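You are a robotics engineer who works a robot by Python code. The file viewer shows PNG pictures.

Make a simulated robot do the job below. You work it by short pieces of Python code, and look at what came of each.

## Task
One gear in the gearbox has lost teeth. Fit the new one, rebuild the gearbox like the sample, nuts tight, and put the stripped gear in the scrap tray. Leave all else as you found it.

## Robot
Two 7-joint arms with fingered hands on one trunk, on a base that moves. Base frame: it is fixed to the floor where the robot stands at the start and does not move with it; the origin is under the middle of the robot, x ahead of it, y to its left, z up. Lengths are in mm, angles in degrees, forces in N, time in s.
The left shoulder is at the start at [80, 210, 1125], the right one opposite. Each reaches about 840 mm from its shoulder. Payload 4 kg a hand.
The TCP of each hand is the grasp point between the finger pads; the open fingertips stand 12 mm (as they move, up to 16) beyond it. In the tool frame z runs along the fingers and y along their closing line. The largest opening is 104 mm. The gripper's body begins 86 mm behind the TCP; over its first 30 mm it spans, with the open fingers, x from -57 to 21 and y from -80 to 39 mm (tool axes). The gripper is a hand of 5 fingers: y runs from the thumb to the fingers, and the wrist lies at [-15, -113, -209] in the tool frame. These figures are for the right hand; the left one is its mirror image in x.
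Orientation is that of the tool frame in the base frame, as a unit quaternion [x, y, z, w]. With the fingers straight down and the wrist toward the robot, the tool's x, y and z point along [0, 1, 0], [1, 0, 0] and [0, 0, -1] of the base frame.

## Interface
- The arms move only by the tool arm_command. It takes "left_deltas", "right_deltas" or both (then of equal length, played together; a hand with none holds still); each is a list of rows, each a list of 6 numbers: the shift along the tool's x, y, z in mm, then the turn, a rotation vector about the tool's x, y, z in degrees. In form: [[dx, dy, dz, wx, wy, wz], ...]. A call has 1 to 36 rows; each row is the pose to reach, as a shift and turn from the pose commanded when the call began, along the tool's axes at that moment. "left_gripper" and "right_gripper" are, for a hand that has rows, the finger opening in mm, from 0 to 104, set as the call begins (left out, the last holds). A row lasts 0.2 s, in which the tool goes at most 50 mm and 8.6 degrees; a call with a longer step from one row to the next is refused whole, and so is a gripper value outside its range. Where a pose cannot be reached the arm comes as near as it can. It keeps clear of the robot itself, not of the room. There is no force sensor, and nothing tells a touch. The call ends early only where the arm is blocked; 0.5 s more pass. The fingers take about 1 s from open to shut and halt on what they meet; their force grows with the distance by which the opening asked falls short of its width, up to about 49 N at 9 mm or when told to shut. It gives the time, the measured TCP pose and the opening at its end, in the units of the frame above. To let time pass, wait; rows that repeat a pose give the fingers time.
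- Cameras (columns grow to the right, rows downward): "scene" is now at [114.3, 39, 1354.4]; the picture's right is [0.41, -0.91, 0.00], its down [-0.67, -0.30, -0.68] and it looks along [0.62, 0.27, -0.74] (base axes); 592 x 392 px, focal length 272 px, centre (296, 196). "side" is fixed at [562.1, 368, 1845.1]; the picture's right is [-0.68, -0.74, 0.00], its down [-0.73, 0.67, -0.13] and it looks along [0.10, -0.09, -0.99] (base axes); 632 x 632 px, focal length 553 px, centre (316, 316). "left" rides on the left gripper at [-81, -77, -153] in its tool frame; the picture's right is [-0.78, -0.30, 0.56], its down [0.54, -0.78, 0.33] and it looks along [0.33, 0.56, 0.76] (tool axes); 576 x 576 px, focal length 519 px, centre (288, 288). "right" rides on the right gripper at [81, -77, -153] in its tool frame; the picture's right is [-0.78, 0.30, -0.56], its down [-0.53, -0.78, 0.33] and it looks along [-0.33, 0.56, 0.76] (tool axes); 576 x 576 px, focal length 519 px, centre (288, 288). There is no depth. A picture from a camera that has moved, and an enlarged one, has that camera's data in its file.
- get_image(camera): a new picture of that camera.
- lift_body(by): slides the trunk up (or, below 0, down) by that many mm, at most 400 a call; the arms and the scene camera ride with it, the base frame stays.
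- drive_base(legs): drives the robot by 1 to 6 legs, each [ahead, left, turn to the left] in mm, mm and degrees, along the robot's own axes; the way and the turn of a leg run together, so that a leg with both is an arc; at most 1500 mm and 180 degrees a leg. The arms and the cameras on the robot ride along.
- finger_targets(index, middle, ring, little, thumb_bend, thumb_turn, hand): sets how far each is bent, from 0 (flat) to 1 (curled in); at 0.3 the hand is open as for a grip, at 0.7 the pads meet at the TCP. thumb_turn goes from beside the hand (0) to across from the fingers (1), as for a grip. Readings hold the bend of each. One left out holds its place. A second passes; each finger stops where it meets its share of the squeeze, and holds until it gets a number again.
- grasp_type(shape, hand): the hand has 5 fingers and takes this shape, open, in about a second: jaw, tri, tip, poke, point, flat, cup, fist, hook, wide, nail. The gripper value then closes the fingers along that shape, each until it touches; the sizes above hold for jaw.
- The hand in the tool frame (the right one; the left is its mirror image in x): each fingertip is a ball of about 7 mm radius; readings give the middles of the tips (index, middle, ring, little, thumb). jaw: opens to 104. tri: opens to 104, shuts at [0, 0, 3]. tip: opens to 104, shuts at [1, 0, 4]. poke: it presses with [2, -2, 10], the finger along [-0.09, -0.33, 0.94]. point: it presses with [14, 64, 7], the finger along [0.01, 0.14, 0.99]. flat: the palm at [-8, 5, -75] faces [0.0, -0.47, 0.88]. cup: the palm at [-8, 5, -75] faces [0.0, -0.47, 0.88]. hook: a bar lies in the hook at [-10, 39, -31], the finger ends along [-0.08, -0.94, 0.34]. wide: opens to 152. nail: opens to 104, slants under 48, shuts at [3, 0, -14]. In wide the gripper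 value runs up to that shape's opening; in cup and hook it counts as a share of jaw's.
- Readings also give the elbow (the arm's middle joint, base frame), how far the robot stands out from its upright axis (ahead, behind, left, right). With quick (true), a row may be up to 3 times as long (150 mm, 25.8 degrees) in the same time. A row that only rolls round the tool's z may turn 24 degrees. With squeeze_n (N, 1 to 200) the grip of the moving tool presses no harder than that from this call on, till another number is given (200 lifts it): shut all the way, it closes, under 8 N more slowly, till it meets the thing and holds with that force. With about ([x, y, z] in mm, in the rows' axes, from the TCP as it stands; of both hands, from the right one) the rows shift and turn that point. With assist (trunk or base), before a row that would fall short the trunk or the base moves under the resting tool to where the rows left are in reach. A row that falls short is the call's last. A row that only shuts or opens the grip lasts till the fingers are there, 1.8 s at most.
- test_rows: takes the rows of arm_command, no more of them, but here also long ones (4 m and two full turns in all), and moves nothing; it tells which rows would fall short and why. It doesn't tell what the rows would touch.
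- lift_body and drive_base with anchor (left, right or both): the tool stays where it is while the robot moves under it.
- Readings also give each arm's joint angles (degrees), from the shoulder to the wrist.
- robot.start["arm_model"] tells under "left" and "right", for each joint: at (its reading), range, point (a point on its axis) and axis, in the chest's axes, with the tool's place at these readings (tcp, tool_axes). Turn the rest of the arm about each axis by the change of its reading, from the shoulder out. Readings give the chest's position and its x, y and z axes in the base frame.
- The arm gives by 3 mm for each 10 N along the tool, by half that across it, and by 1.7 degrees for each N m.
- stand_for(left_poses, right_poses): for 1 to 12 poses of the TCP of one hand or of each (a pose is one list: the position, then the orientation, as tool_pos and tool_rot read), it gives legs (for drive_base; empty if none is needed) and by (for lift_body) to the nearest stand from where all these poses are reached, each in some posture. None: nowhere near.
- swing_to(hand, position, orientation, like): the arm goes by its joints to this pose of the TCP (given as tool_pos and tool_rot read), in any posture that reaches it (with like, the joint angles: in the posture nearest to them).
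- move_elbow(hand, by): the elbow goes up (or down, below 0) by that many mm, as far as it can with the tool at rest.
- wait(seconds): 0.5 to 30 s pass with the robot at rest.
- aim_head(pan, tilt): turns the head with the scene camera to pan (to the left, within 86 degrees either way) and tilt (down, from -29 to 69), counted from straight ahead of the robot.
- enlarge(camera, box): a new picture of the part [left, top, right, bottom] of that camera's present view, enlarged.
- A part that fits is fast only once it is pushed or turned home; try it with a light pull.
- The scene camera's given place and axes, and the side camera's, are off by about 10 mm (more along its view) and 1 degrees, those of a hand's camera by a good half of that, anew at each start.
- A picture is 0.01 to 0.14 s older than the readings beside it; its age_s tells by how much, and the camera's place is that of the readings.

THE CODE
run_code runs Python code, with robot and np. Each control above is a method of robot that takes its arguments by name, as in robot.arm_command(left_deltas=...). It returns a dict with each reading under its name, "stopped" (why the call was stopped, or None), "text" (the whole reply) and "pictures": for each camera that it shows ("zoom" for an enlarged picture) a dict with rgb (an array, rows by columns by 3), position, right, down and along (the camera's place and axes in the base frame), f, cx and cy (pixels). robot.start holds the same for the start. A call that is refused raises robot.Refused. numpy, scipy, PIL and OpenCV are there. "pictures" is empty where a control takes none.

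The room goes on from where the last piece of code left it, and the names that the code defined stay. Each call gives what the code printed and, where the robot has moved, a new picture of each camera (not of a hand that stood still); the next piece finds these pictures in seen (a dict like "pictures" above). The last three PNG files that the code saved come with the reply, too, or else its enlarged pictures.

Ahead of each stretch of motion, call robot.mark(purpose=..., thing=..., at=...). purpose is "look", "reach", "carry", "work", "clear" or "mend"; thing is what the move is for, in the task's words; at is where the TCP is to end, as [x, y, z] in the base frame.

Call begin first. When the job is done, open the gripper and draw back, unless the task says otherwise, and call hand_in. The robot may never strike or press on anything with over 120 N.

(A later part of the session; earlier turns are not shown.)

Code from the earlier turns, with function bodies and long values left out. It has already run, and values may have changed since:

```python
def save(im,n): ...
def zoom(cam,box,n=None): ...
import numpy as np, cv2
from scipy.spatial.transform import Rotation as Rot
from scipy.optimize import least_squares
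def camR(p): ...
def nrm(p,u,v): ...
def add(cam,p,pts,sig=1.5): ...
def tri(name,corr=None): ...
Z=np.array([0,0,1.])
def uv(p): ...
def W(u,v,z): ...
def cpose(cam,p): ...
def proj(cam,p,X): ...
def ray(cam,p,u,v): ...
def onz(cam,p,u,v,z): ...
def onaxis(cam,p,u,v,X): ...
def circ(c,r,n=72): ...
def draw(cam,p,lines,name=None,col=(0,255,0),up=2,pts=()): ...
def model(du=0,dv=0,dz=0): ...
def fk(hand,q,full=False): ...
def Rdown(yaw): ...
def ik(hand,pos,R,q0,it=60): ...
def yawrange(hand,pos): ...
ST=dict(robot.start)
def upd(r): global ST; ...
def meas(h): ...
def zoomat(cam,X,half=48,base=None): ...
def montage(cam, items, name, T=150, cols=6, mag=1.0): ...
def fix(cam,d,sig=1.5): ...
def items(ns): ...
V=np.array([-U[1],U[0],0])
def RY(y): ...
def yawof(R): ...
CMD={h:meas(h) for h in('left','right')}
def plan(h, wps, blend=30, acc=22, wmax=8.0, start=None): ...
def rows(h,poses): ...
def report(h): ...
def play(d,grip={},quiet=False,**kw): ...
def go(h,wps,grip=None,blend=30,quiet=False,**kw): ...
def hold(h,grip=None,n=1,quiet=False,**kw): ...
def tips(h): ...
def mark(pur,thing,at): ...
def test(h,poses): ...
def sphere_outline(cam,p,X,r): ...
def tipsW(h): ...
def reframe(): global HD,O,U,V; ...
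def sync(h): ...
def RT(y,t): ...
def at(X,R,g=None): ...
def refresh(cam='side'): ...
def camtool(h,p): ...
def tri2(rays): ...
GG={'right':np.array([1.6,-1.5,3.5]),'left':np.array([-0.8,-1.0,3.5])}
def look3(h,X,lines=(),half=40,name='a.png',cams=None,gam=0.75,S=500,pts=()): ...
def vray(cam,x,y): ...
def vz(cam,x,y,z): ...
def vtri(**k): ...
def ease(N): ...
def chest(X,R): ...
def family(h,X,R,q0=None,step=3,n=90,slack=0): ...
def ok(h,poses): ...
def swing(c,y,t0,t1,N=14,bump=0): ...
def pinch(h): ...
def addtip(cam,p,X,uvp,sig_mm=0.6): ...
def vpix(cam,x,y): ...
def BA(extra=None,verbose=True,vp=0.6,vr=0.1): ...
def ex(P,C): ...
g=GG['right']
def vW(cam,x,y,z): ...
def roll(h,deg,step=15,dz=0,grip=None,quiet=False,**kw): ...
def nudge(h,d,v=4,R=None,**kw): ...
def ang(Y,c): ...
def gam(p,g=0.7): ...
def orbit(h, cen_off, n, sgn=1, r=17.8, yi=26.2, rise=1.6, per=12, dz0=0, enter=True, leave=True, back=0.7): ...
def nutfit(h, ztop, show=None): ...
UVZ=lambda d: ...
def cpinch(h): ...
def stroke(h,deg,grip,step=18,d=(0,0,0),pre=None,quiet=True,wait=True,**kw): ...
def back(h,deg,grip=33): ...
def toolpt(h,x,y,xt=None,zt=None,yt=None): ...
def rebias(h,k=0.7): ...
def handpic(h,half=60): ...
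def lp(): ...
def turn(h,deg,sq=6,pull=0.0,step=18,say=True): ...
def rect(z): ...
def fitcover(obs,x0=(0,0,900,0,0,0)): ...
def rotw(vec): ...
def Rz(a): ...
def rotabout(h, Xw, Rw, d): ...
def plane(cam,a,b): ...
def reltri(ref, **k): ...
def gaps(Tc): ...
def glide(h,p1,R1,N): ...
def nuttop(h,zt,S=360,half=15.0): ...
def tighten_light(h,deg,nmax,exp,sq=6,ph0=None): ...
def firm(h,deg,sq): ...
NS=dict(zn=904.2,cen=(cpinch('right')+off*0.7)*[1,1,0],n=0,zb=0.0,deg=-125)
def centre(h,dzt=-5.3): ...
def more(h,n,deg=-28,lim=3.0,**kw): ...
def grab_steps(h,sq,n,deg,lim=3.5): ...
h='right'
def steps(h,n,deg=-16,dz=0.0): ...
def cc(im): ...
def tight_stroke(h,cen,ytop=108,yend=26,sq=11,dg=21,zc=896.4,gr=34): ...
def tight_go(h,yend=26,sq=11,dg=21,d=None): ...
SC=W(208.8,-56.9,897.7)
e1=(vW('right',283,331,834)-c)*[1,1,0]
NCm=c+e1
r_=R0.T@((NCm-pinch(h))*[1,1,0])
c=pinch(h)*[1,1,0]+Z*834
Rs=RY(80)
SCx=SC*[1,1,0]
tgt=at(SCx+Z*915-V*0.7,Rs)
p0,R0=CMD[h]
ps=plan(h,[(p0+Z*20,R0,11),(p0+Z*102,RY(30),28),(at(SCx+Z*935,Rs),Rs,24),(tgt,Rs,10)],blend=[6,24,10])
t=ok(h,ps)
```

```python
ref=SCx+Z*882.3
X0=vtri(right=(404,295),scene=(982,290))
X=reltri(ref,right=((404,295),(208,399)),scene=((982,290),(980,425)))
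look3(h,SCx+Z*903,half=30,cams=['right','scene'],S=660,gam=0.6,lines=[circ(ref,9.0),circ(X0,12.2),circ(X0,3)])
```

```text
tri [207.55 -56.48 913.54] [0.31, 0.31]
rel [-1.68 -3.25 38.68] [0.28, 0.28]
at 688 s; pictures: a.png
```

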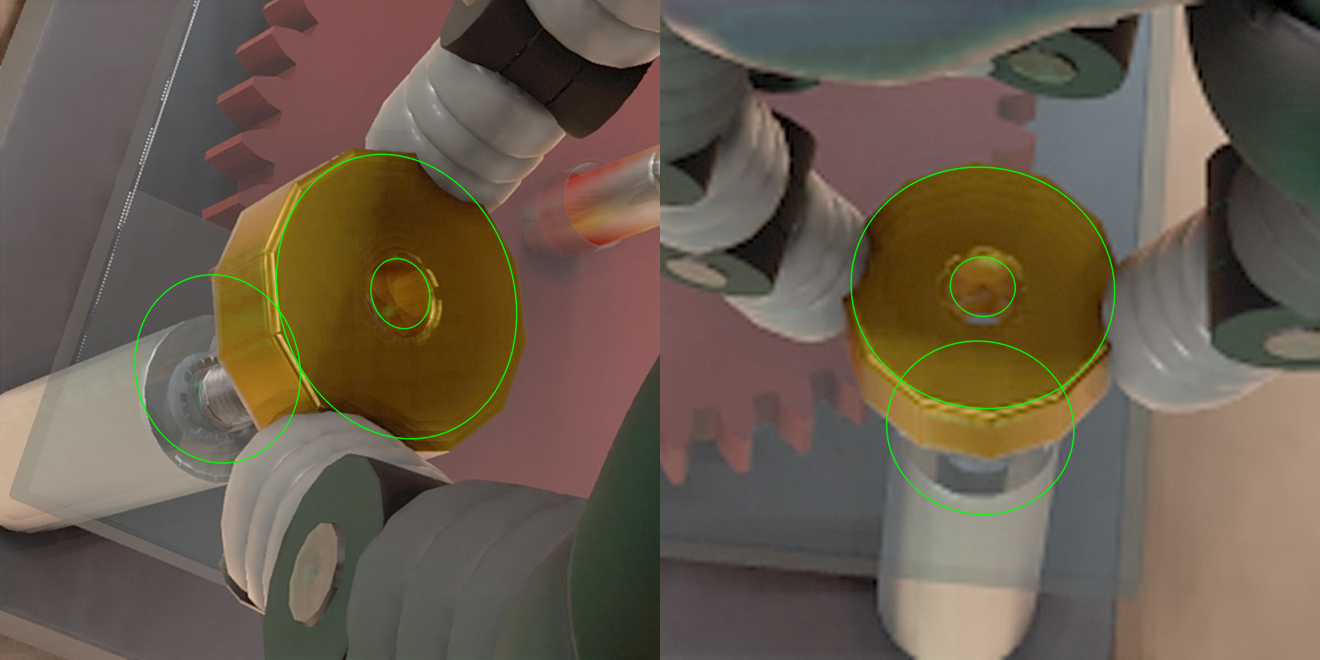

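```python
X=reltri(ref,right=((402,297),(217,399)),scene=((982,288),(980,424)))
for z in (918,919,920): print(z,(vz('right',402,297,z)-vz('right',217,399,882.3))[:2],(vz('scene',982,288,z)-vz('scene',980,424,882.3))[:2])
```

```text
rel [-1.71 -2.96 37.14] [0.19, 0.19]
918 [-2.25 -2.39] [-1.58 -2.09]
919 [-1.85 -2.97] [-1.64 -2.55]
920 [-1.46 -3.55] [-1.7 -3. ]
at 688 s; pictures: none, as the robot has not moved
```

```python
e=(X-ref)*[1,1,0]
nudge(h,-e*0.85+Z*(913.3-X[2]),v=3)
print(uv(pinch(h)))
look3(h,SCx+Z*902,half=26,cams=['right','scene'],S=660,gam=0.6)
```

```text
right t 689.1 uvz [207.23 -54.12 913.5 ] yaw 79.9 err [-2.59  0.59  1.14] [-0.14 -0.08 -0.08] w 19.0
[207.82 -54.84 910.  ]
at 689 s; pictures: scene, right, side, a.png
```

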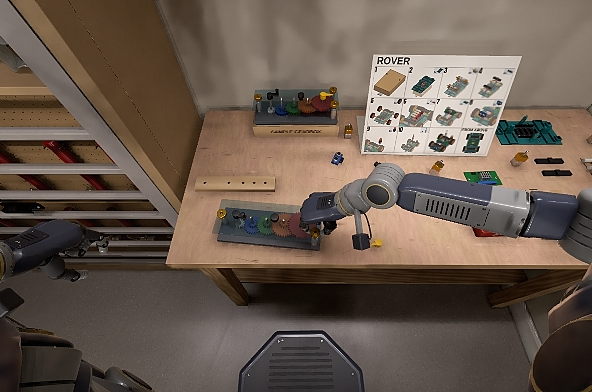

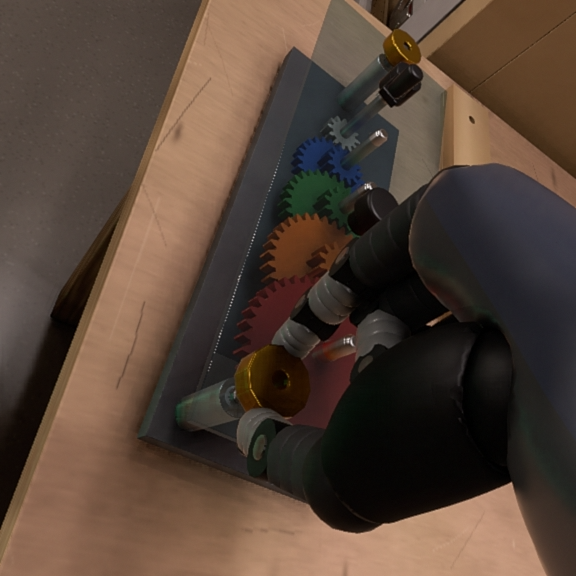

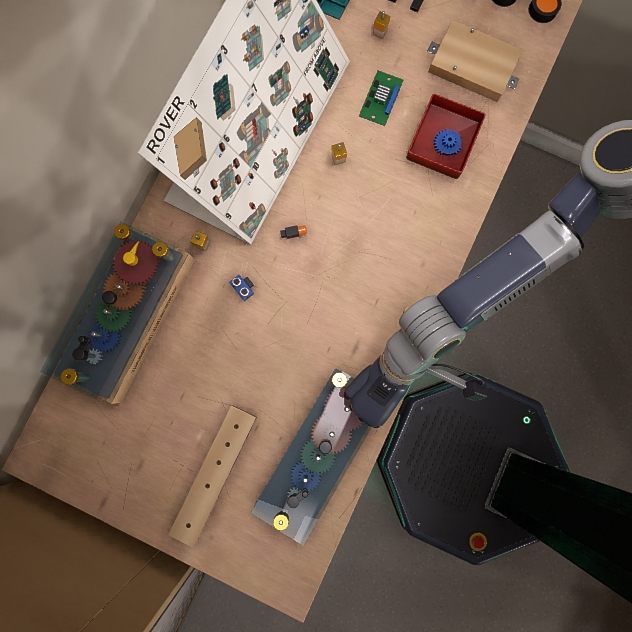

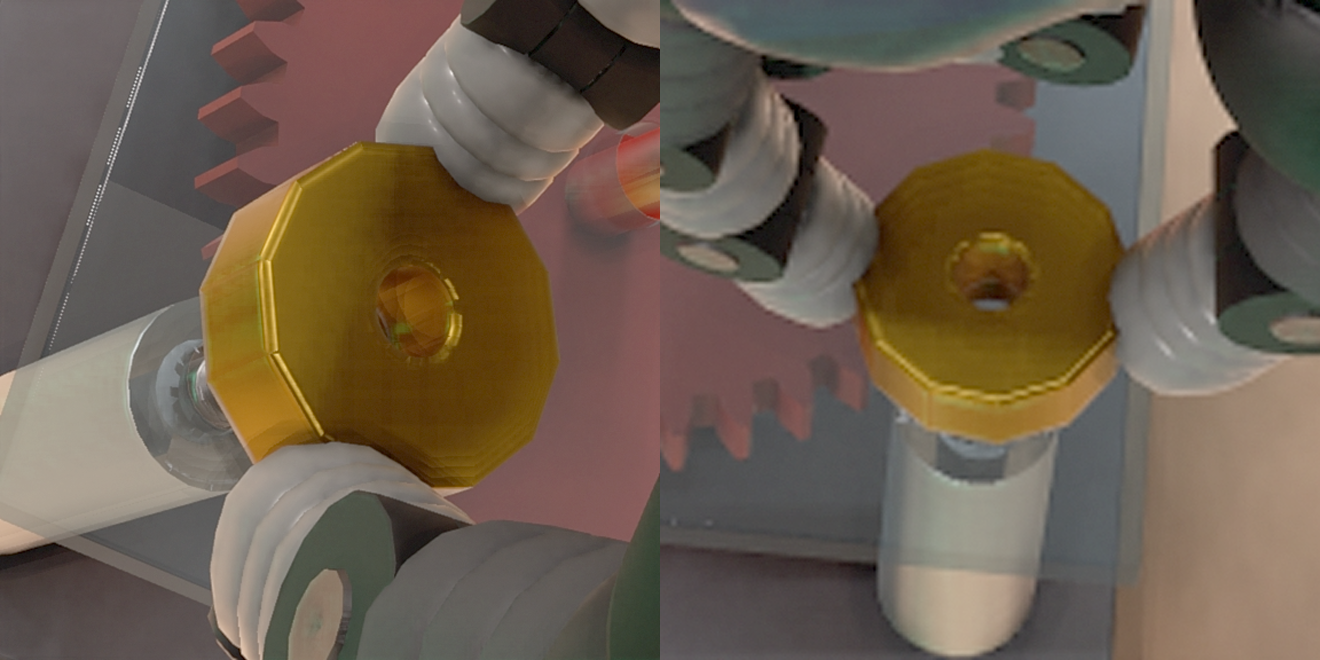

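```python
X=reltri(ref,right=((417,308),(211,393.5)),scene=((990,273),(979,411)))
for z in (914,915): print(z,(vz('right',417,308,z)-vz('right',211,393.5,882.3))[:2],(vz('scene',990,273,z)-vz('scene',979,411,882.3))[:2])
e=(X-ref)*[1,1,0]
if np.linalg.norm(e)<1.3:
    p0,R0=CMD[h]; dz=914.7-908.8
    play({h:[(p0-e*0.6-Z*dz*0.33,R0),(p0-e*0.6-Z*dz*0.66,R0),(p0-e*0.6-Z*dz,R0)]})
    print(uv(pinch(h)),tips(h))
    look3(h,SCx+Z*902,half=26,cams=['right','scene'],S=660,gam=0.6,lines=[circ(SCx+Z*908.5,12.1)])
```

```text
rel [-0.57 -0.5  32.3 ] [0.17, 0.17]
914 [-0.82 -0.35] [-0.49 -0.05]
915 [-0.43 -0.92] [-0.56 -0.51]
right t 690.0 uvz [208.23 -53.76 906.4 ] yaw 79.9 err [-1.93  0.64 -0.06] [-0.14 -0.08 -0.08] w 19.0
[208.82 -54.48 902.9 ] [[  0.   16.7   3.7]
 [ -7.8  -1.5 -58.5]
 [  0.5 -18.3   2.8]]
at 690 s; pictures: scene, right, side, a.png
```

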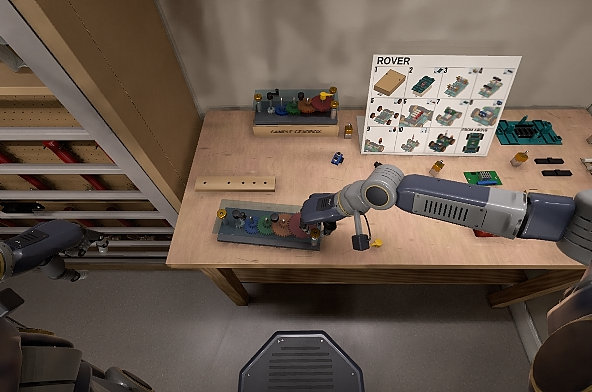

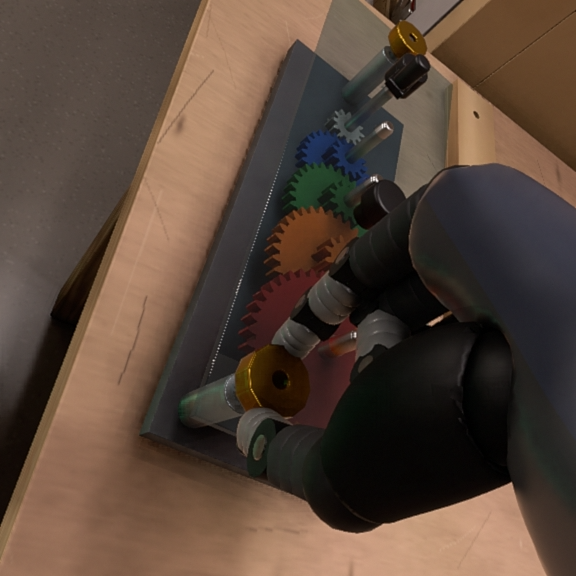

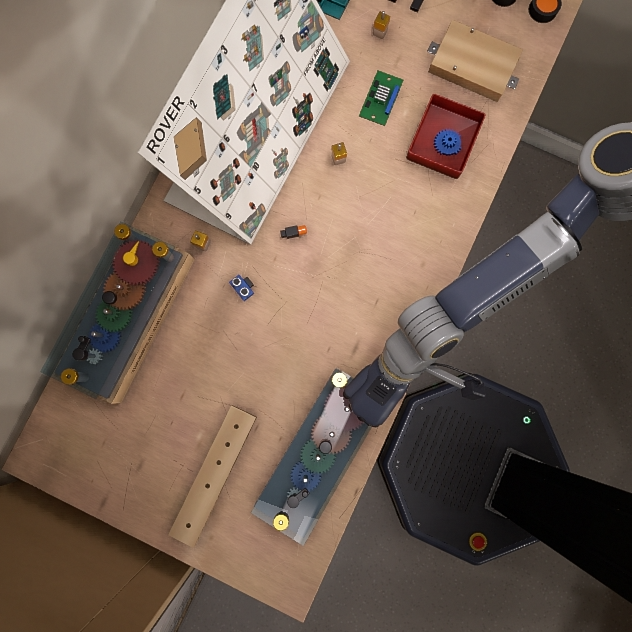

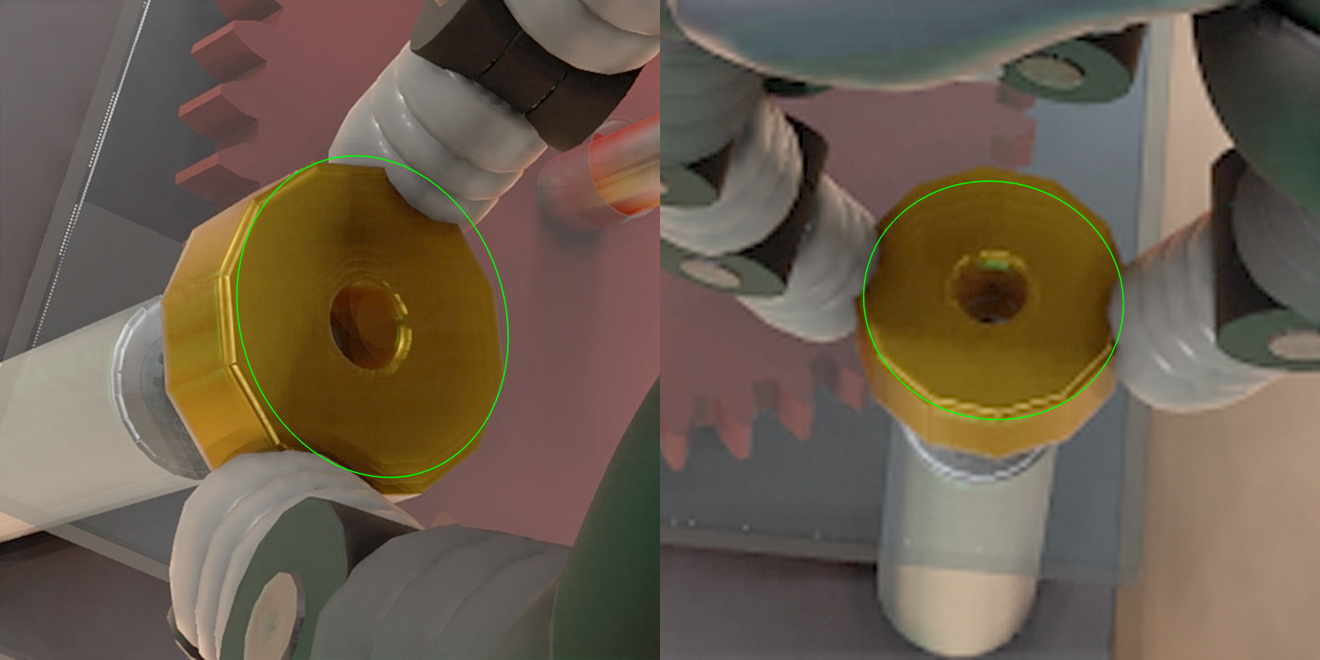

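```python
def back(h,deg,grip=42,lift=2.5,step=21,cen=None):
    gg=GG[h]; X,R=CMD[h]; c=cpinch(h); cen=NS['cen'] if cen is None else cen
    d=(cen-c)*[1,1,0]+Z*(NS['zn']-4+NS['zb']-c[2]); dt=R.T@d
    N=max(4,int(np.ceil(abs(deg)/step+0.8))); a=np.cumsum(np.r_[0.6,np.ones(N-2),0.6])/(N-0.8)
    rw=[[0.0]*6]+[[float(x) for x in dt*min(1,2.5*k)+R.T@Z*lift*np.sqrt(max(0,np.sin(np.pi*k)))]+[0,0,float(-deg*k)] for k in a]
    r=upd(robot.arm_command(about=[float(gg[0]),float(gg[1]),0.0],**{h+'_deltas':rw,h+'_gripper':float(grip)}))
    Rn=R@Rot.from_rotvec([0,0,np.radians(-deg)]).as_matrix(); CMD[h]=(c+d-Rn@gg,Rn)
    if r['stopped'] or abs((yawof(meas(h)[1])-yawof(Rn)+180)%360-180)>3: print('SHORT/STOP',r['text'][:300]); report(h); sync(h); return False
    return True
mark('work','nut C',at(SCx+Z*896,RY(-45)))
p0,R0=CMD[h]
play({h:[(p0-Z*1.7,R0),(p0-Z*3.4,R0)]})
off,ar=nutfit(h,904.2); print(uv(pinch(h)),UVZ(off),ar,uv(cpinch(h)))
NS=dict(zn=904.2,cen=W(209.6,-56.6,0),n=0,zb=0.0,deg=-125)
stroke(h,-125,None,d=(NS['cen']-cpinch(h))*[1,1,0]-Z*0.3,wait=False); NS['zn']-=0.28
print(tips(h)[[0,2]],UVZ(meas(h)[0]-CMD[h][0]),yawof(CMD[h][1]))
off,ar=nutfit(h,NS['zn']); print(uv(pinch(h)+off),UVZ(off),ar)
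t=robot.test_rows(right_deltas=[[0,0,0,0,0,-100],[0,0,0,0,0,-195]]) if False else None
print(ST["right joints allow a turn about the tool's z of"],ST['right_elbow'])
look3(h,SCx+Z*902,half=26,cams=['right','side'],S=660,gam=0.6,lines=[circ(SCx+Z*NS['zn'],12.1)])
```

```text
right t 690.8 uvz [207.52 -53.37 904.3 ] yaw 79.9 err [-2.64  1.03  1.24] [-0.14 -0.08 -0.08] w 19.0
[208.11 -54.09 900.8 ] [ 1.13 -2.35  0.  ] 1.060469200186259 [210.75 -55.11 899.56]
[[ -0.4  16.3   4.5]
 [ -1.2 -17.8   3.2]] [-3.42  0.42 -0.06] -45.0
[206.78 -57.31 899.2 ] [ 0.59 -1.17  0.  ] 1.028455870294689
[10.0, -290.0] [363.6, 42.1, 1043.3]
at 693 s; pictures: scene, right, side, a.png
```

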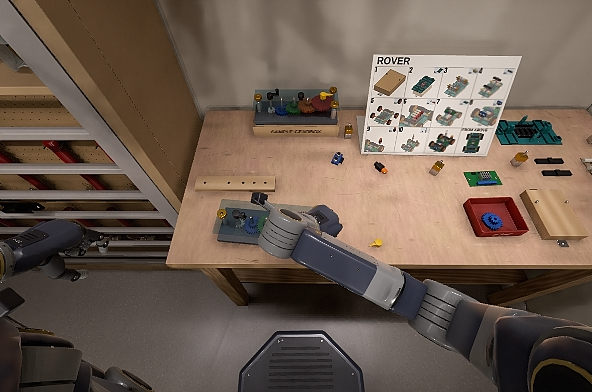

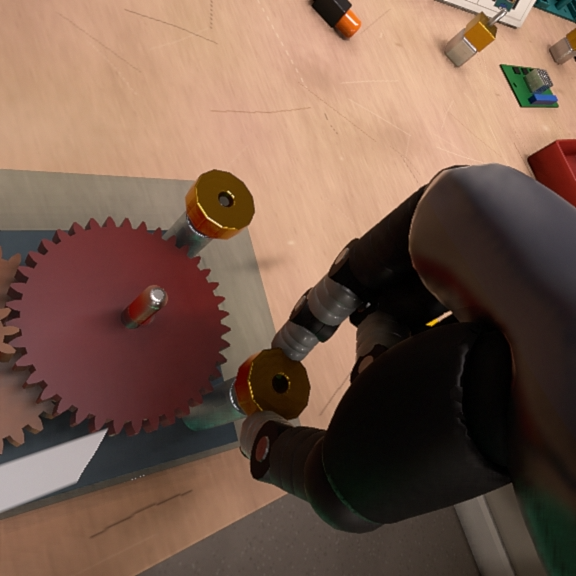

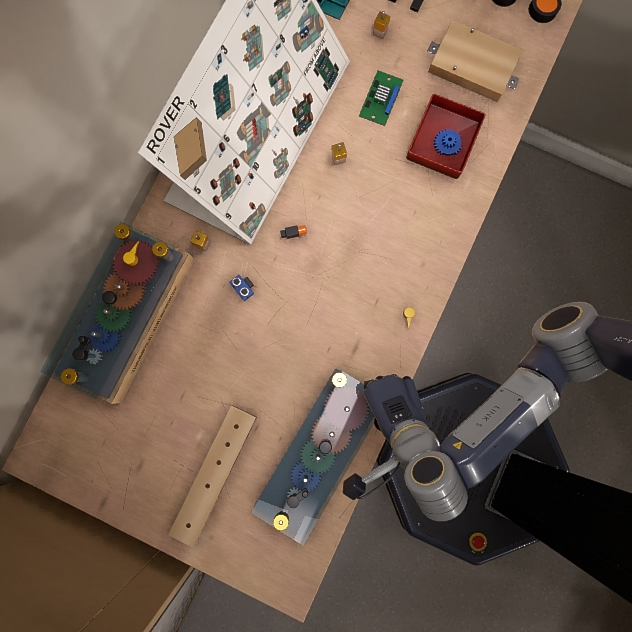

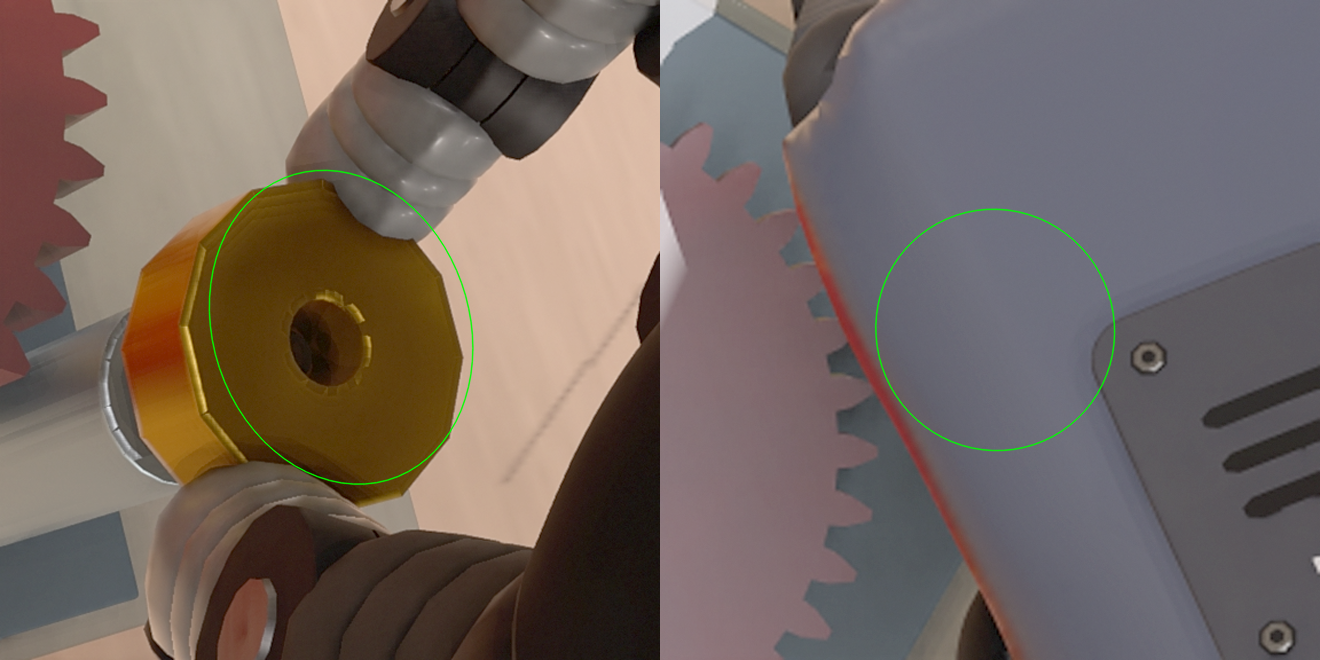

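```python
def knobpos():
    p=zoomat('side',W(104,-12,907),16); im=p['rgb'].astype(float).sum(2); m=(im<im.min()+0.35*(np.median(im)-im.min())).astype(np.uint8)
    m=cv2.morphologyEx(m,cv2.MORPH_OPEN,np.ones((25,25),np.uint8)); n,lab,st,ce=cv2.connectedComponentsWithStats(m)
    if n<2: return None
    k=1+np.argmax(st[1:,4]); q=ce[k]+0.5
    s=least_squares(lambda x:proj('side',p,W(x[0],x[1],907))[0]-q,[104.,-12.],diff_step=1e-3); return s.x.round(1)
print(knobpos())
for i in range(3):
    if not back(h,195): break
    a,im=nuttop(h,NS['zn'])
    o_=turn(h,-195,sq=6)
    b,im=nuttop(h,NS['zn']); print('   phase change mod 30: %.1f'%((b-a)%30),knobpos(),uv(NS['cen'])[:2])
    if not o_: break
print(NS['deg'],NS['zn'],ST['right_elbow'])
look3(h,SCx+Z*902,half=26,cams=['right'],S=660,gam=0.6,lines=[circ(SCx+Z*NS['zn'],12.1)])
```

```text
None
1 off [3.3 0.3] ar 1.087 w 21.0 x 1.0 0.1 y 16.1 -18.2 err [-2.6  0.7  1.2] z -2.8
   phase change mod 30: 22.3 None [210.59 -56.5 ]
2 off [4.  1.3] ar 1.075 w 20.4 x -0.1 -0.5 y 16.4 -18.9 err [-4.   0.2  0.8] z -3.2
   phase change mod 30: 16.7 None [211.77 -56.1 ]
3 off [0.6 0.6] ar 1.097 w 20.6 x 1.2 -1.3 y 15.8 -17.5 err [-2.8 -0.3  1.3] z -2.7
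   phase change mod 30: 3.1 None [211.95 -55.91]
-710 902.6200000000002 [126.5, 168.4, 1091.6]
at 716 s; pictures: scene, side, a.png
```

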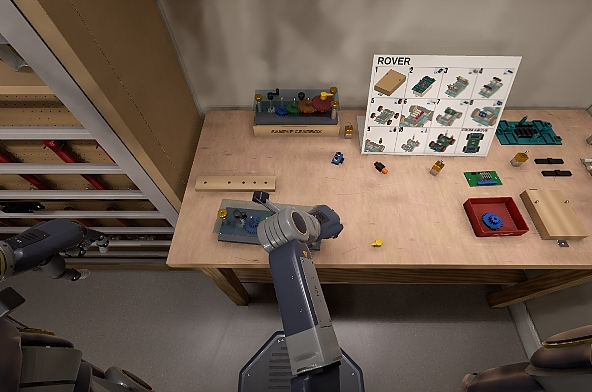

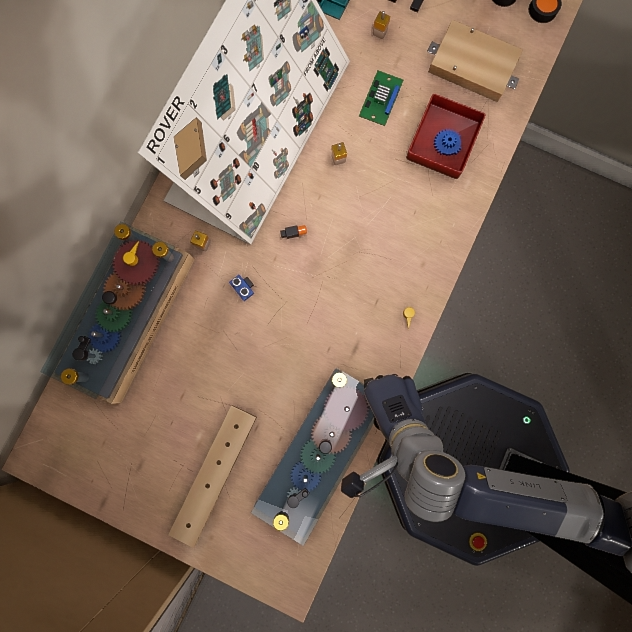

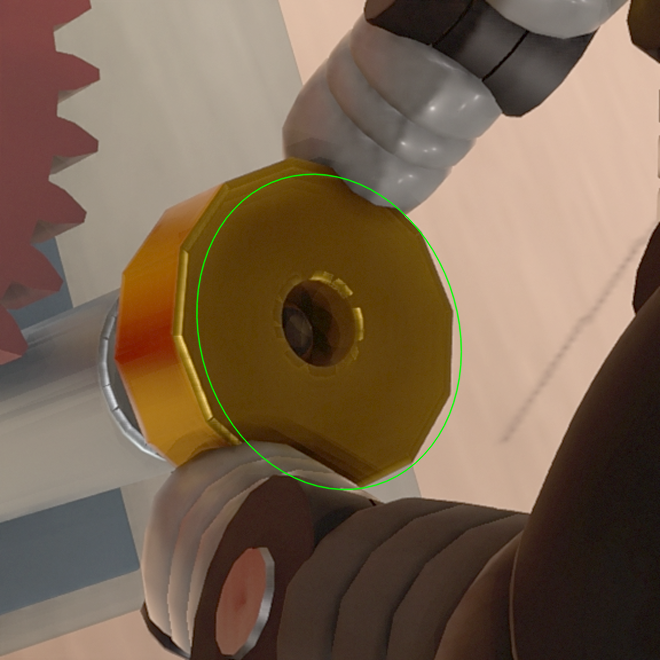

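```python
print(ST['right_joint angles'],ST['right_elbow'],ST["right joints allow a turn about the tool's z of"])
print([j['range'] for j in robot.start['arm_model']['right']['joints']] if 'joints' in robot.start['arm_model']['right'] else robot.start['arm_model']['right'])
print({k:v for k,v in ST.items() if 'chest' in k or 'stands' in k})
```

```text
[76.1, -39.1, -90.8, 90.5, -72.5, -73.4, 65.6] [126.5, 168.4, 1091.6] [60.0, -280.0]
{'at': [-64.29, 58.19, 17.35, 96.75, -48.65, -115.3, 14.9], 'range': [[-107.0, 107.0], [-66.0, 124.0], [-147.0, 147.0], [2.0, 147.0], [-164.0, 164.0], [-115.0, 115.0], [-172.0, 172.0]], 'point': [[78.0, -212.4, 69.8], [78.1, -212.2, -0.2], [111.4, -143.2, -47.4], [179.3, 11.4, -173.9], [212.9, 17.4, -82.0], [302.4, 64.3, 95.2], [344.7, 64.5, 39.4]], 'axis': [[0.0017, 0.002, -1.0], [0.901, -0.4338, 0.0007], [0.3696, 0.7667, -0.5249], [0.7923, -0.5552, -0.2532], [0.4387, 0.2299, 0.8687], [0.205, -0.9668, 0.1523], [0.6036, 0.0023, -0.7973]], 'slides': [False, False, False, False, False, False, False], 'tcp': [416.3, 79.9, -113.7], 'tool_axes': [[0.0, 1.0, 0.0029], [1.0, 0.0, 0.0022], [0.0022, 0.0029, -1.0]]}
{'stands out': [441.0, 270.0, 507.0, 293.0], 'chest position': [101.2, 192.8, 1324.5], 'chest axes': [[0.9234, 0.3839, -0.0007], [-0.3839, 0.9234, -0.0018], [-0.0001, 0.0019, 1.0]]}
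at 716 s; pictures: none, as the robot has not moved
```

```python
NS['cen']=W(211.5,-56.4,0)
for i in range(2):
    if not back(h,195): break
    print('  top',ST['right_joint angles'],ST['right_elbow'])
    a,im=nuttop(h,NS['zn'])
    o_=turn(h,-195,sq=6)
    b,im=nuttop(h,NS['zn']); print('   phase change mod 30: %.1f'%((b-a)%30),uv(NS['cen'])[:2],ST['right_joint angles'],ST['right_elbow'])
    if not o_ or ST['right_joint angles'][1]<-52: break
print(NS['deg'],NS['zn'])
look3(h,SCx+Z*902,half=26,cams=['right'],S=660,gam=0.6,lines=[circ(SCx+Z*NS['zn'],12.1)])
```

```text
top [16.2, 45.2, -64.8, 64.5, 74.9, -100.4, -107.7] [464.7, 33.3, 1108.4]
4 off [1.6 0.3] ar 1.092 w 19.3 x 0.4 -0.3 y 14.7 -18.7 err [-3.   1.8  0.3] z -3.7
   phase change mod 30: 25.7 [211.97 -56.3 ] [76.1, -41.2, -88.5, 90.7, -74.0, -71.3, 64.5] [124.7, 175.8, 1101.0]
  top [16.2, 46.0, -65.7, 64.1, 75.9, -99.8, -107.5] [465.5, 31.1, 1112.4]
5 off [-0.5 -1.6] ar 1.097 w 19.2 x 0.7 0.0 y 15.8 -20.0 err [-2.9  1.8  1.2] z -2.8
   phase change mod 30: 16.4 [211.81 -56.78] [76.1, -44.4, -85.3, 90.7, -77.1, -67.9, 63.8] [112.9, 185.8, 1114.3]
-1100 901.7533333333337
at 731 s; pictures: scene, side, a.png
```

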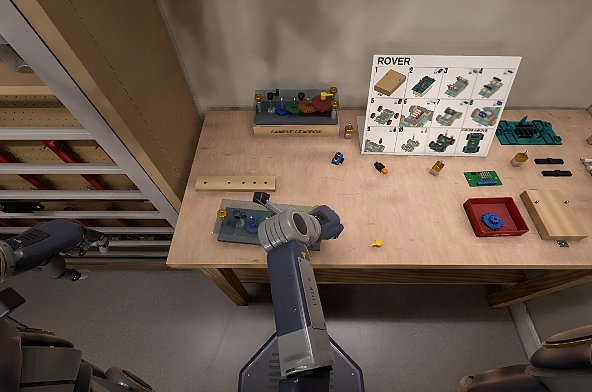

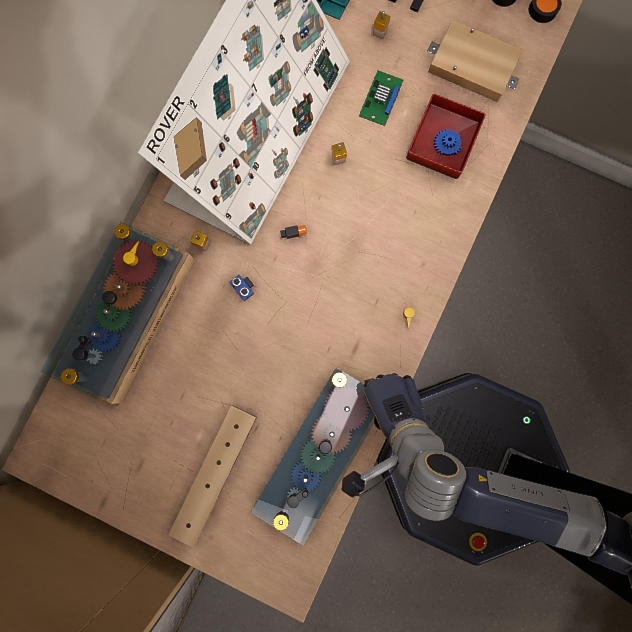

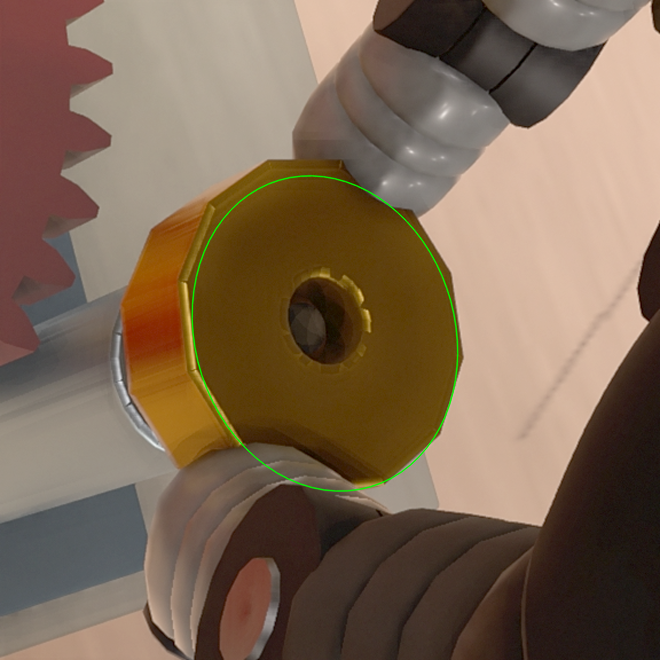

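```python
NI=[]
for i in range(2):
    if not back(h,195): break
    a,im=nuttop(h,NS['zn']); NI.append(im)
    o_=turn(h,-195,sq=6)
    b,im=nuttop(h,NS['zn']); NI.append(im); print('   phase change mod 30: %.1f'%((b-a)%30),uv(NS['cen'])[:2],ST['right_joint angles'],ST['right_elbow'])
    if not o_ or ST['right_joint angles'][1]<-54: break
print(NS['deg'],NS['zn'])
save(np.hstack(NI),'a.png')
```

```text
6 off [1.6 0. ] ar 1.092 w 15.8 x 0.8 1.0 y 12.7 -17.4 err [-2.9  0.9  0.1] z -3.9
   phase change mod 30: 0.6 [212.29 -56.77] [77.1, -50.5, -79.8, 90.5, -83.1, -61.8, 62.9] [105.3, 205.1, 1133.6]
7 off [0.5 1.7] ar 1.074 w 18.8 x 1.3 -2.3 y 15.0 -17.6 err [-0.5 -1.7  1.5] z -2.5
   phase change mod 30: 0.6 [212.44 -56.25] [78.1, -54.0, -76.8, 91.0, -85.8, -58.7, 62.1] [101.1, 217.3, 1151.5]
-1490 900.8866666666671
at 746 s; pictures: scene, right, side, a.png
```

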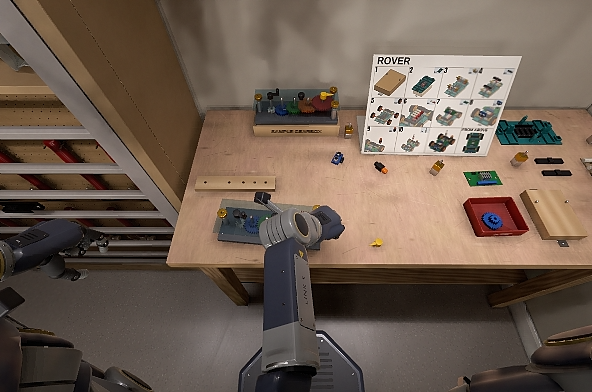

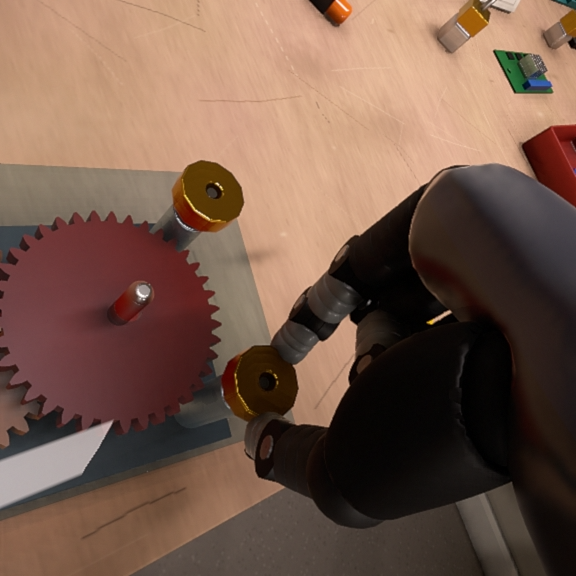

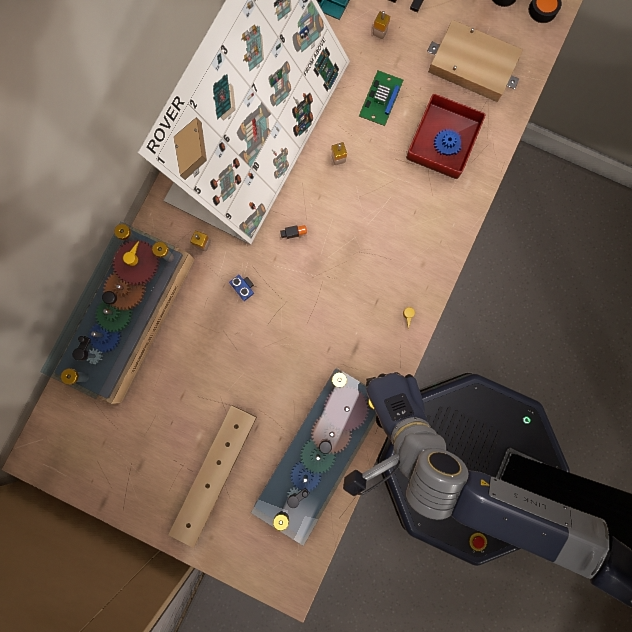

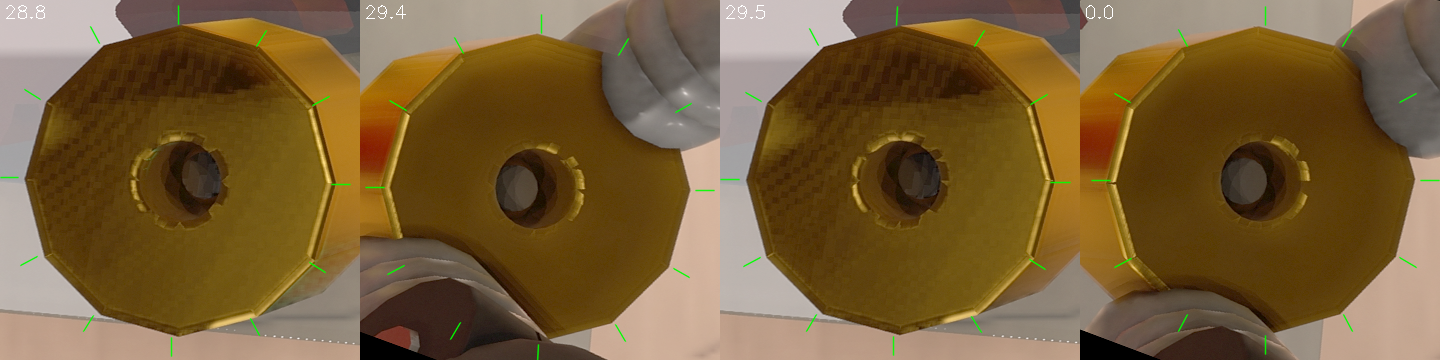

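```python
NS['cen']=W(212.0,-56.3,0); NS['zb']=-0.3
def seat_steps(h,n,deg=-45,sq=7):
    off,ar=nutfit(h,NS['zn']); print('off',UVZ(off).round(1),(CMD[h][1].T@off).round(1),'ar %.2f'%ar)
    if np.linalg.norm(off)>5 or not 0.98<ar<1.2: return
    a,im=nuttop(h,NS['zn']); NI=[im]
    for k in range(n):
        if k==0: stroke(h,deg,0,step=15,pre=off*0.6 if np.linalg.norm(off)>1.5 else None,d=off*0.3,squeeze_n=sq)
        else: stroke(h,deg,None,step=15,wait=False)
        t_=tips(h); b,im=nuttop(h,NS['zn']); NI.append(im); lag=(b-a-deg+8)%30-8; o2,_=nutfit(h,NS['zn']); ot=CMD[h][1].T@o2
        print('yaw %.0f phase %.1f -> %.1f lag(mod 30) %.1f'%(yawof(CMD[h][1]),a,b,lag),t_[0],t_[2],'err',UVZ(meas(h)[0]-CMD[h][0]).round(1),'z %.1f'%pinch(h)[2],'nut in tool',ot[:2].round(1)); a=b
        if abs(t_[2,0]-t_[0,0])>3.5 or t_[0,1]-t_[2,1]<26 or abs(ot[0])>4.5 or (k and lag>9): break
    save(np.hstack(NI[-5:]),'a.png')
if back(h,195): seat_steps(h,4)
```

```text
off [-1.4  0.1  0. ] [-1.2  0.6  0. ] ar 1.11
yaw 105 phase 28.7 -> 16.7 lag(mod 30) 3.0 [-0.2 18.4  3.6] [  1.6 -16.6   2.5] err [-2.2  0.   1.1] z 897.7 nut in tool [ 0.3 -1.5]
yaw 60 phase 16.7 -> 8.1 lag(mod 30) 6.4 [-0.3 17.4  4. ] [  1.7 -18.8   3.1] err [-2.1  0.4  0.7] z 897.3 nut in tool [ 2.2 -0.3]
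yaw 15 phase 8.1 -> 13.2 lag(mod 30) 20.0 [-0.3 17.4  4. ] [ -1.4 -17.6   2.9] err [-1.7  0.8  1.6] z 898.2 nut in tool [ 2.5 -2.2]
at 755 s; pictures: scene, right, side, a.png
```

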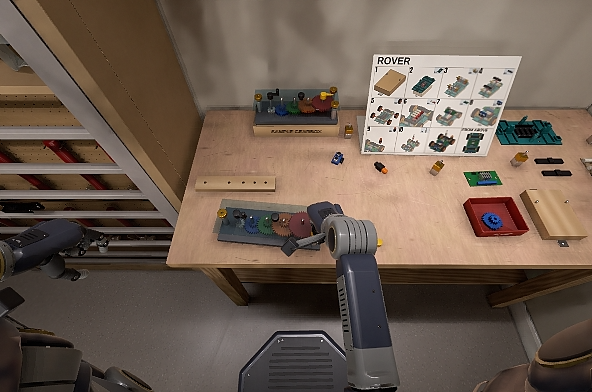

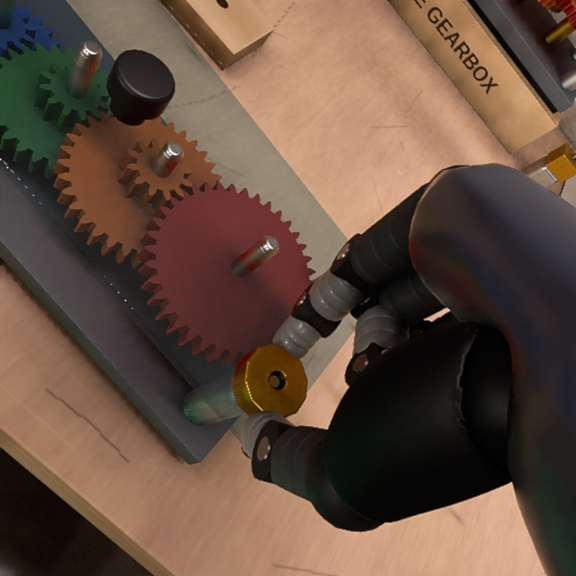

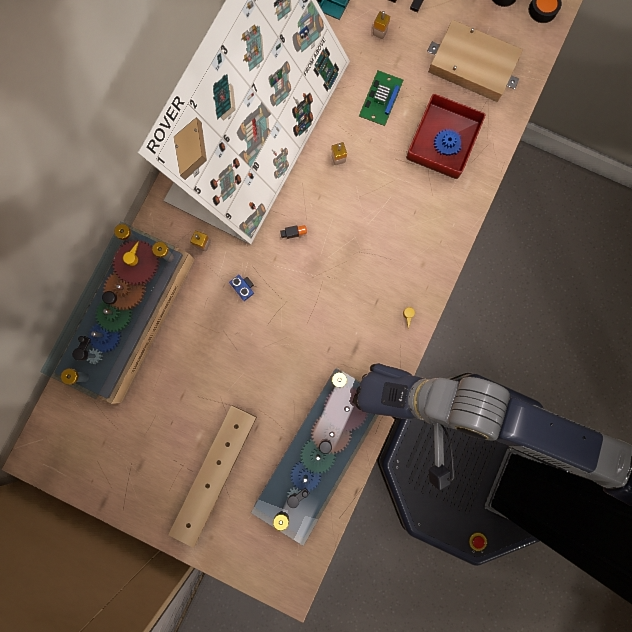

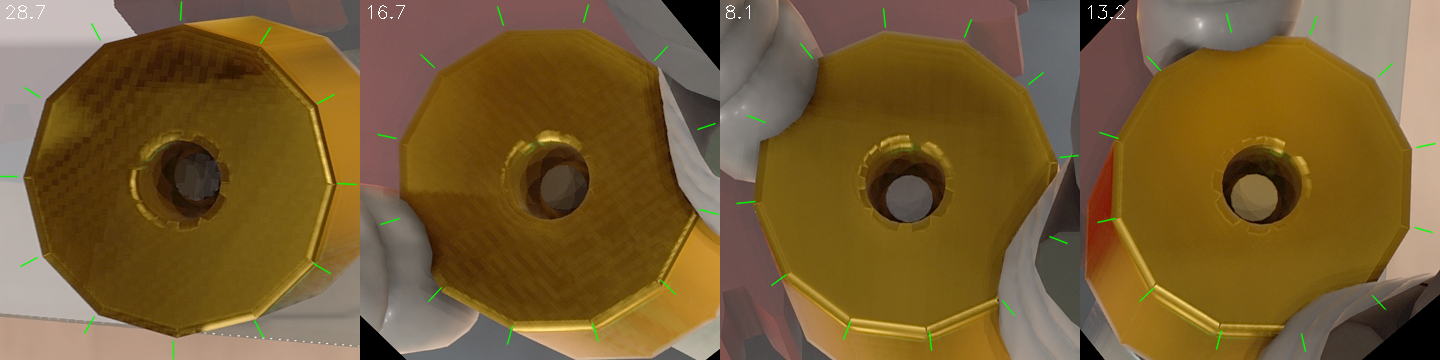

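```python
NS['zn']=900.4; NS['zb']=-0.6
def regrip(h,ytop):
    a0,_=nuttop(h,NS['zn']); yw=yawof(CMD[h][1]); tgt=min([a0+15+30*k for k in range(-8,8)],key=lambda y:abs(y-ytop))
    back(h,tgt-yw)
    off,ar=nutfit(h,NS['zn']); ot=CMD[h][1].T@off
    print('yaw %.0f in tool'%tgt,ot.round(1),'nut',uv(pinch(h)+off)[:2],'err',UVZ(meas(h)[0]-CMD[h][0]).round(1),'z %.1f'%pinch(h)[2])
    if 2<abs(ot[0])<6 or 3<abs(ot[1])<8:
        play({h:[(CMD[h][0]+off*0.7,CMD[h][1])]},quiet=True); off,ar=nutfit(h,NS['zn']); ot=CMD[h][1].T@off; print(' now',ot.round(1))
    return abs(ot[0])<2.5 and abs(ot[1])<4
def tight_go(h,yend=26,sq=11,dg=21,d=None):
    a0,im0=nuttop(h,NS['zn'])
    hold(h,0,quiet=True,squeeze_n=7); t_=tips(h); o2,_=nutfit(h,NS['zn']); print(t_[0],t_[2],'in tool',(CMD[h][1].T@o2)[:2].round(1))
    if t_[0,1]-t_[2,1]<31: return
    a=a0; NI=[im0]; k=0; st=0
    while yawof(CMD[h][1])-dg>yend-6:
        stroke(h,-dg,None if k else 0,step=9,wait=False,d=(0,0,0) if (k or d is None) else d,**({} if k else dict(squeeze_n=sq)))
        t_=tips(h); b,im=nuttop(h,NS['zn']); NI.append(im); o2,_=nutfit(h,NS['zn']); tr=(b-a+26)%30-26; ot=CMD[h][1].T@o2
        print('yaw %.0f phase %.1f turned %.1f'%(yawof(CMD[h][1]),b,tr),t_[0],t_[2],'err',UVZ(meas(h)[0]-CMD[h][0]).round(1),'z %.1f'%pinch(h)[2],'in tool',ot[:2].round(1),uv(pinch(h)+o2)[:2]); a=b; k+=1
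        st=st+1 if tr>-4 else 0
        if st>=3 or abs(ot[0])>5 or abs(t_[0,0]-t_[2,0])>9 or t_[0,1]-t_[2,1]<28: break
    save(np.hstack(NI[-5:]),'a.png')
if regrip(h,125): tight_go(h,yend=5)
```

```text
yaw 118 in tool [ 1.8 -0.7  0. ] nut [210.11 -57.23] err [-3.4  0.3 -0.4] z 895.4
[ 0.4 18.5  4.3] [ -0.6 -13.8   4.1] in tool [ 2.4 -0.1]
yaw 97 phase 5.5 turned -8.4 [ 2.1 15.5  4. ] [ -2.1 -11.6   2.7] err [-1.6  0.6  1.2] z 897.0 in tool [1.8 1.5] [209.08 -57.66]
at 761 s; pictures: scene, right, side, a.png
```

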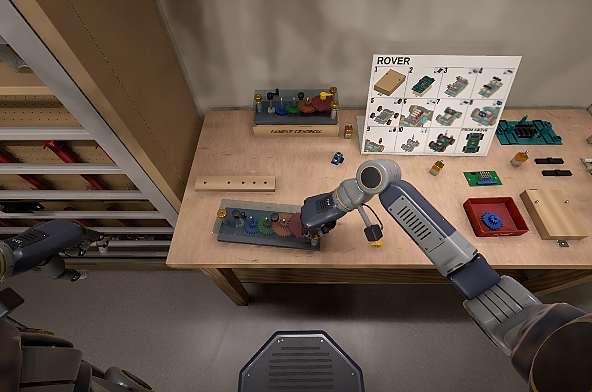

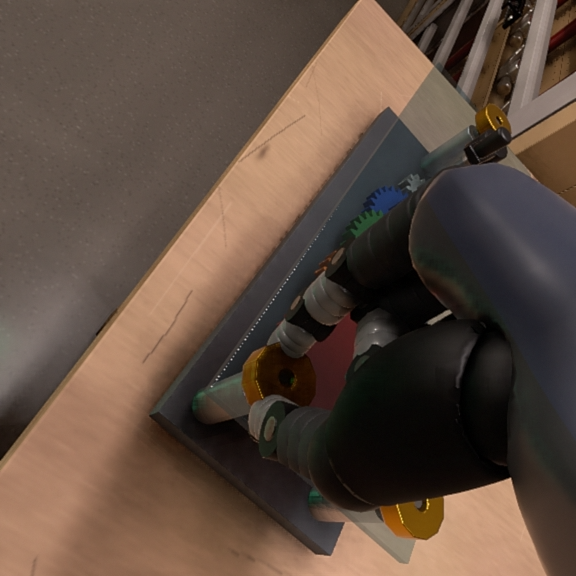

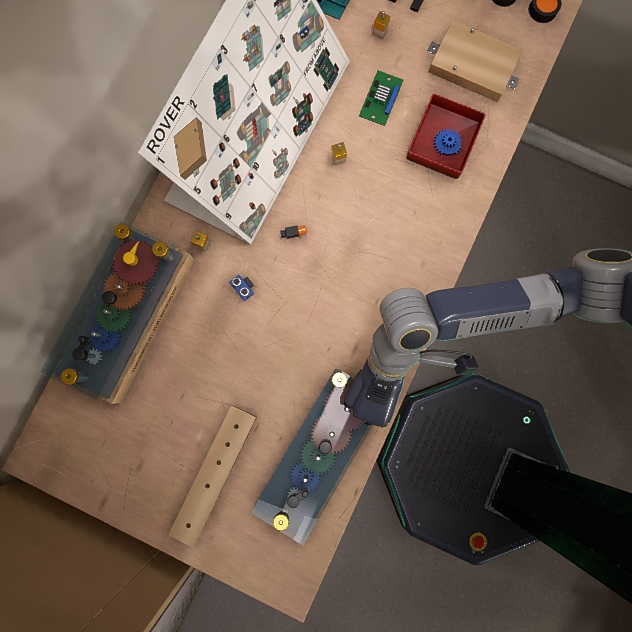

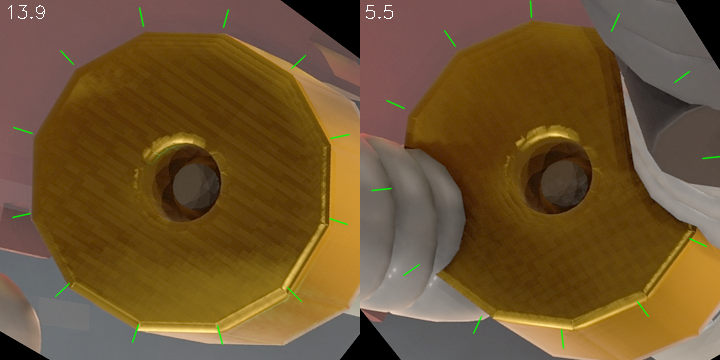

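```python
def regrip(h,ytop,zc=896.8):
    a0,_=nuttop(h,NS['zn']); yw=yawof(CMD[h][1]); tgt=min([a0+15+30*k for k in range(-8,8)],key=lambda y:abs(y-ytop))
    back(h,tgt-yw,grip=36 if abs(tgt-yw)<45 else 42,lift=0 if abs(tgt-yw)<45 else 2.5)
    for i in range(3):
        off,ar=nutfit(h,NS['zn']); ot=CMD[h][1].T@off; a0,_=nuttop(h,NS['zn']); dy=(a0+15-yawof(CMD[h][1])+15)%30-15; dz=zc-pinch(h)[2]
        print('yaw %.0f in tool'%yawof(CMD[h][1]),ot.round(1),'nut',uv(pinch(h)+off)[:2],'err',UVZ(meas(h)[0]-CMD[h][0]).round(1),'z %.1f'%pinch(h)[2],'flat off %.1f'%dy)
        if abs(ot[0])<1.5 and abs(ot[1])<3 and abs(dy)<6 and abs(dz)<1.4: return True
        if np.linalg.norm(off)>8 or i==2: return False
        X_,R_=CMD[h]; Rn=rotw([0,0,dy])@R_ if abs(dy)>3 else R_
        play({h:[(cpinch(h)+off*0.7+Z*dz*0.5-Rn@GG[h],Rn)]},quiet=True)
NS['cen']=W(211.6,-57.8,0); NS['zb']=-0.2
if regrip(h,112): tight_go(h,yend=5,sq=10.5)
```

```text
yaw 111 in tool [-0.3  0.6  0. ] nut [209.67 -56.87] err [-1.3  0.9 -0.7] z 895.5 flat off 1.1
[ 0.5 15.9  4.9] [  0.2 -15.2   4.4] in tool [0.2 1.2]
yaw 90 phase 28.8 turned -8.1 [-0.5 13.6  5.2] [ -0.9 -13.3   2. ] err [-2.   1.4  1.4] z 897.6 in tool [0.3 0.2] [209.45 -56.68]
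at 766 s; pictures: scene, right, side, a.png
```

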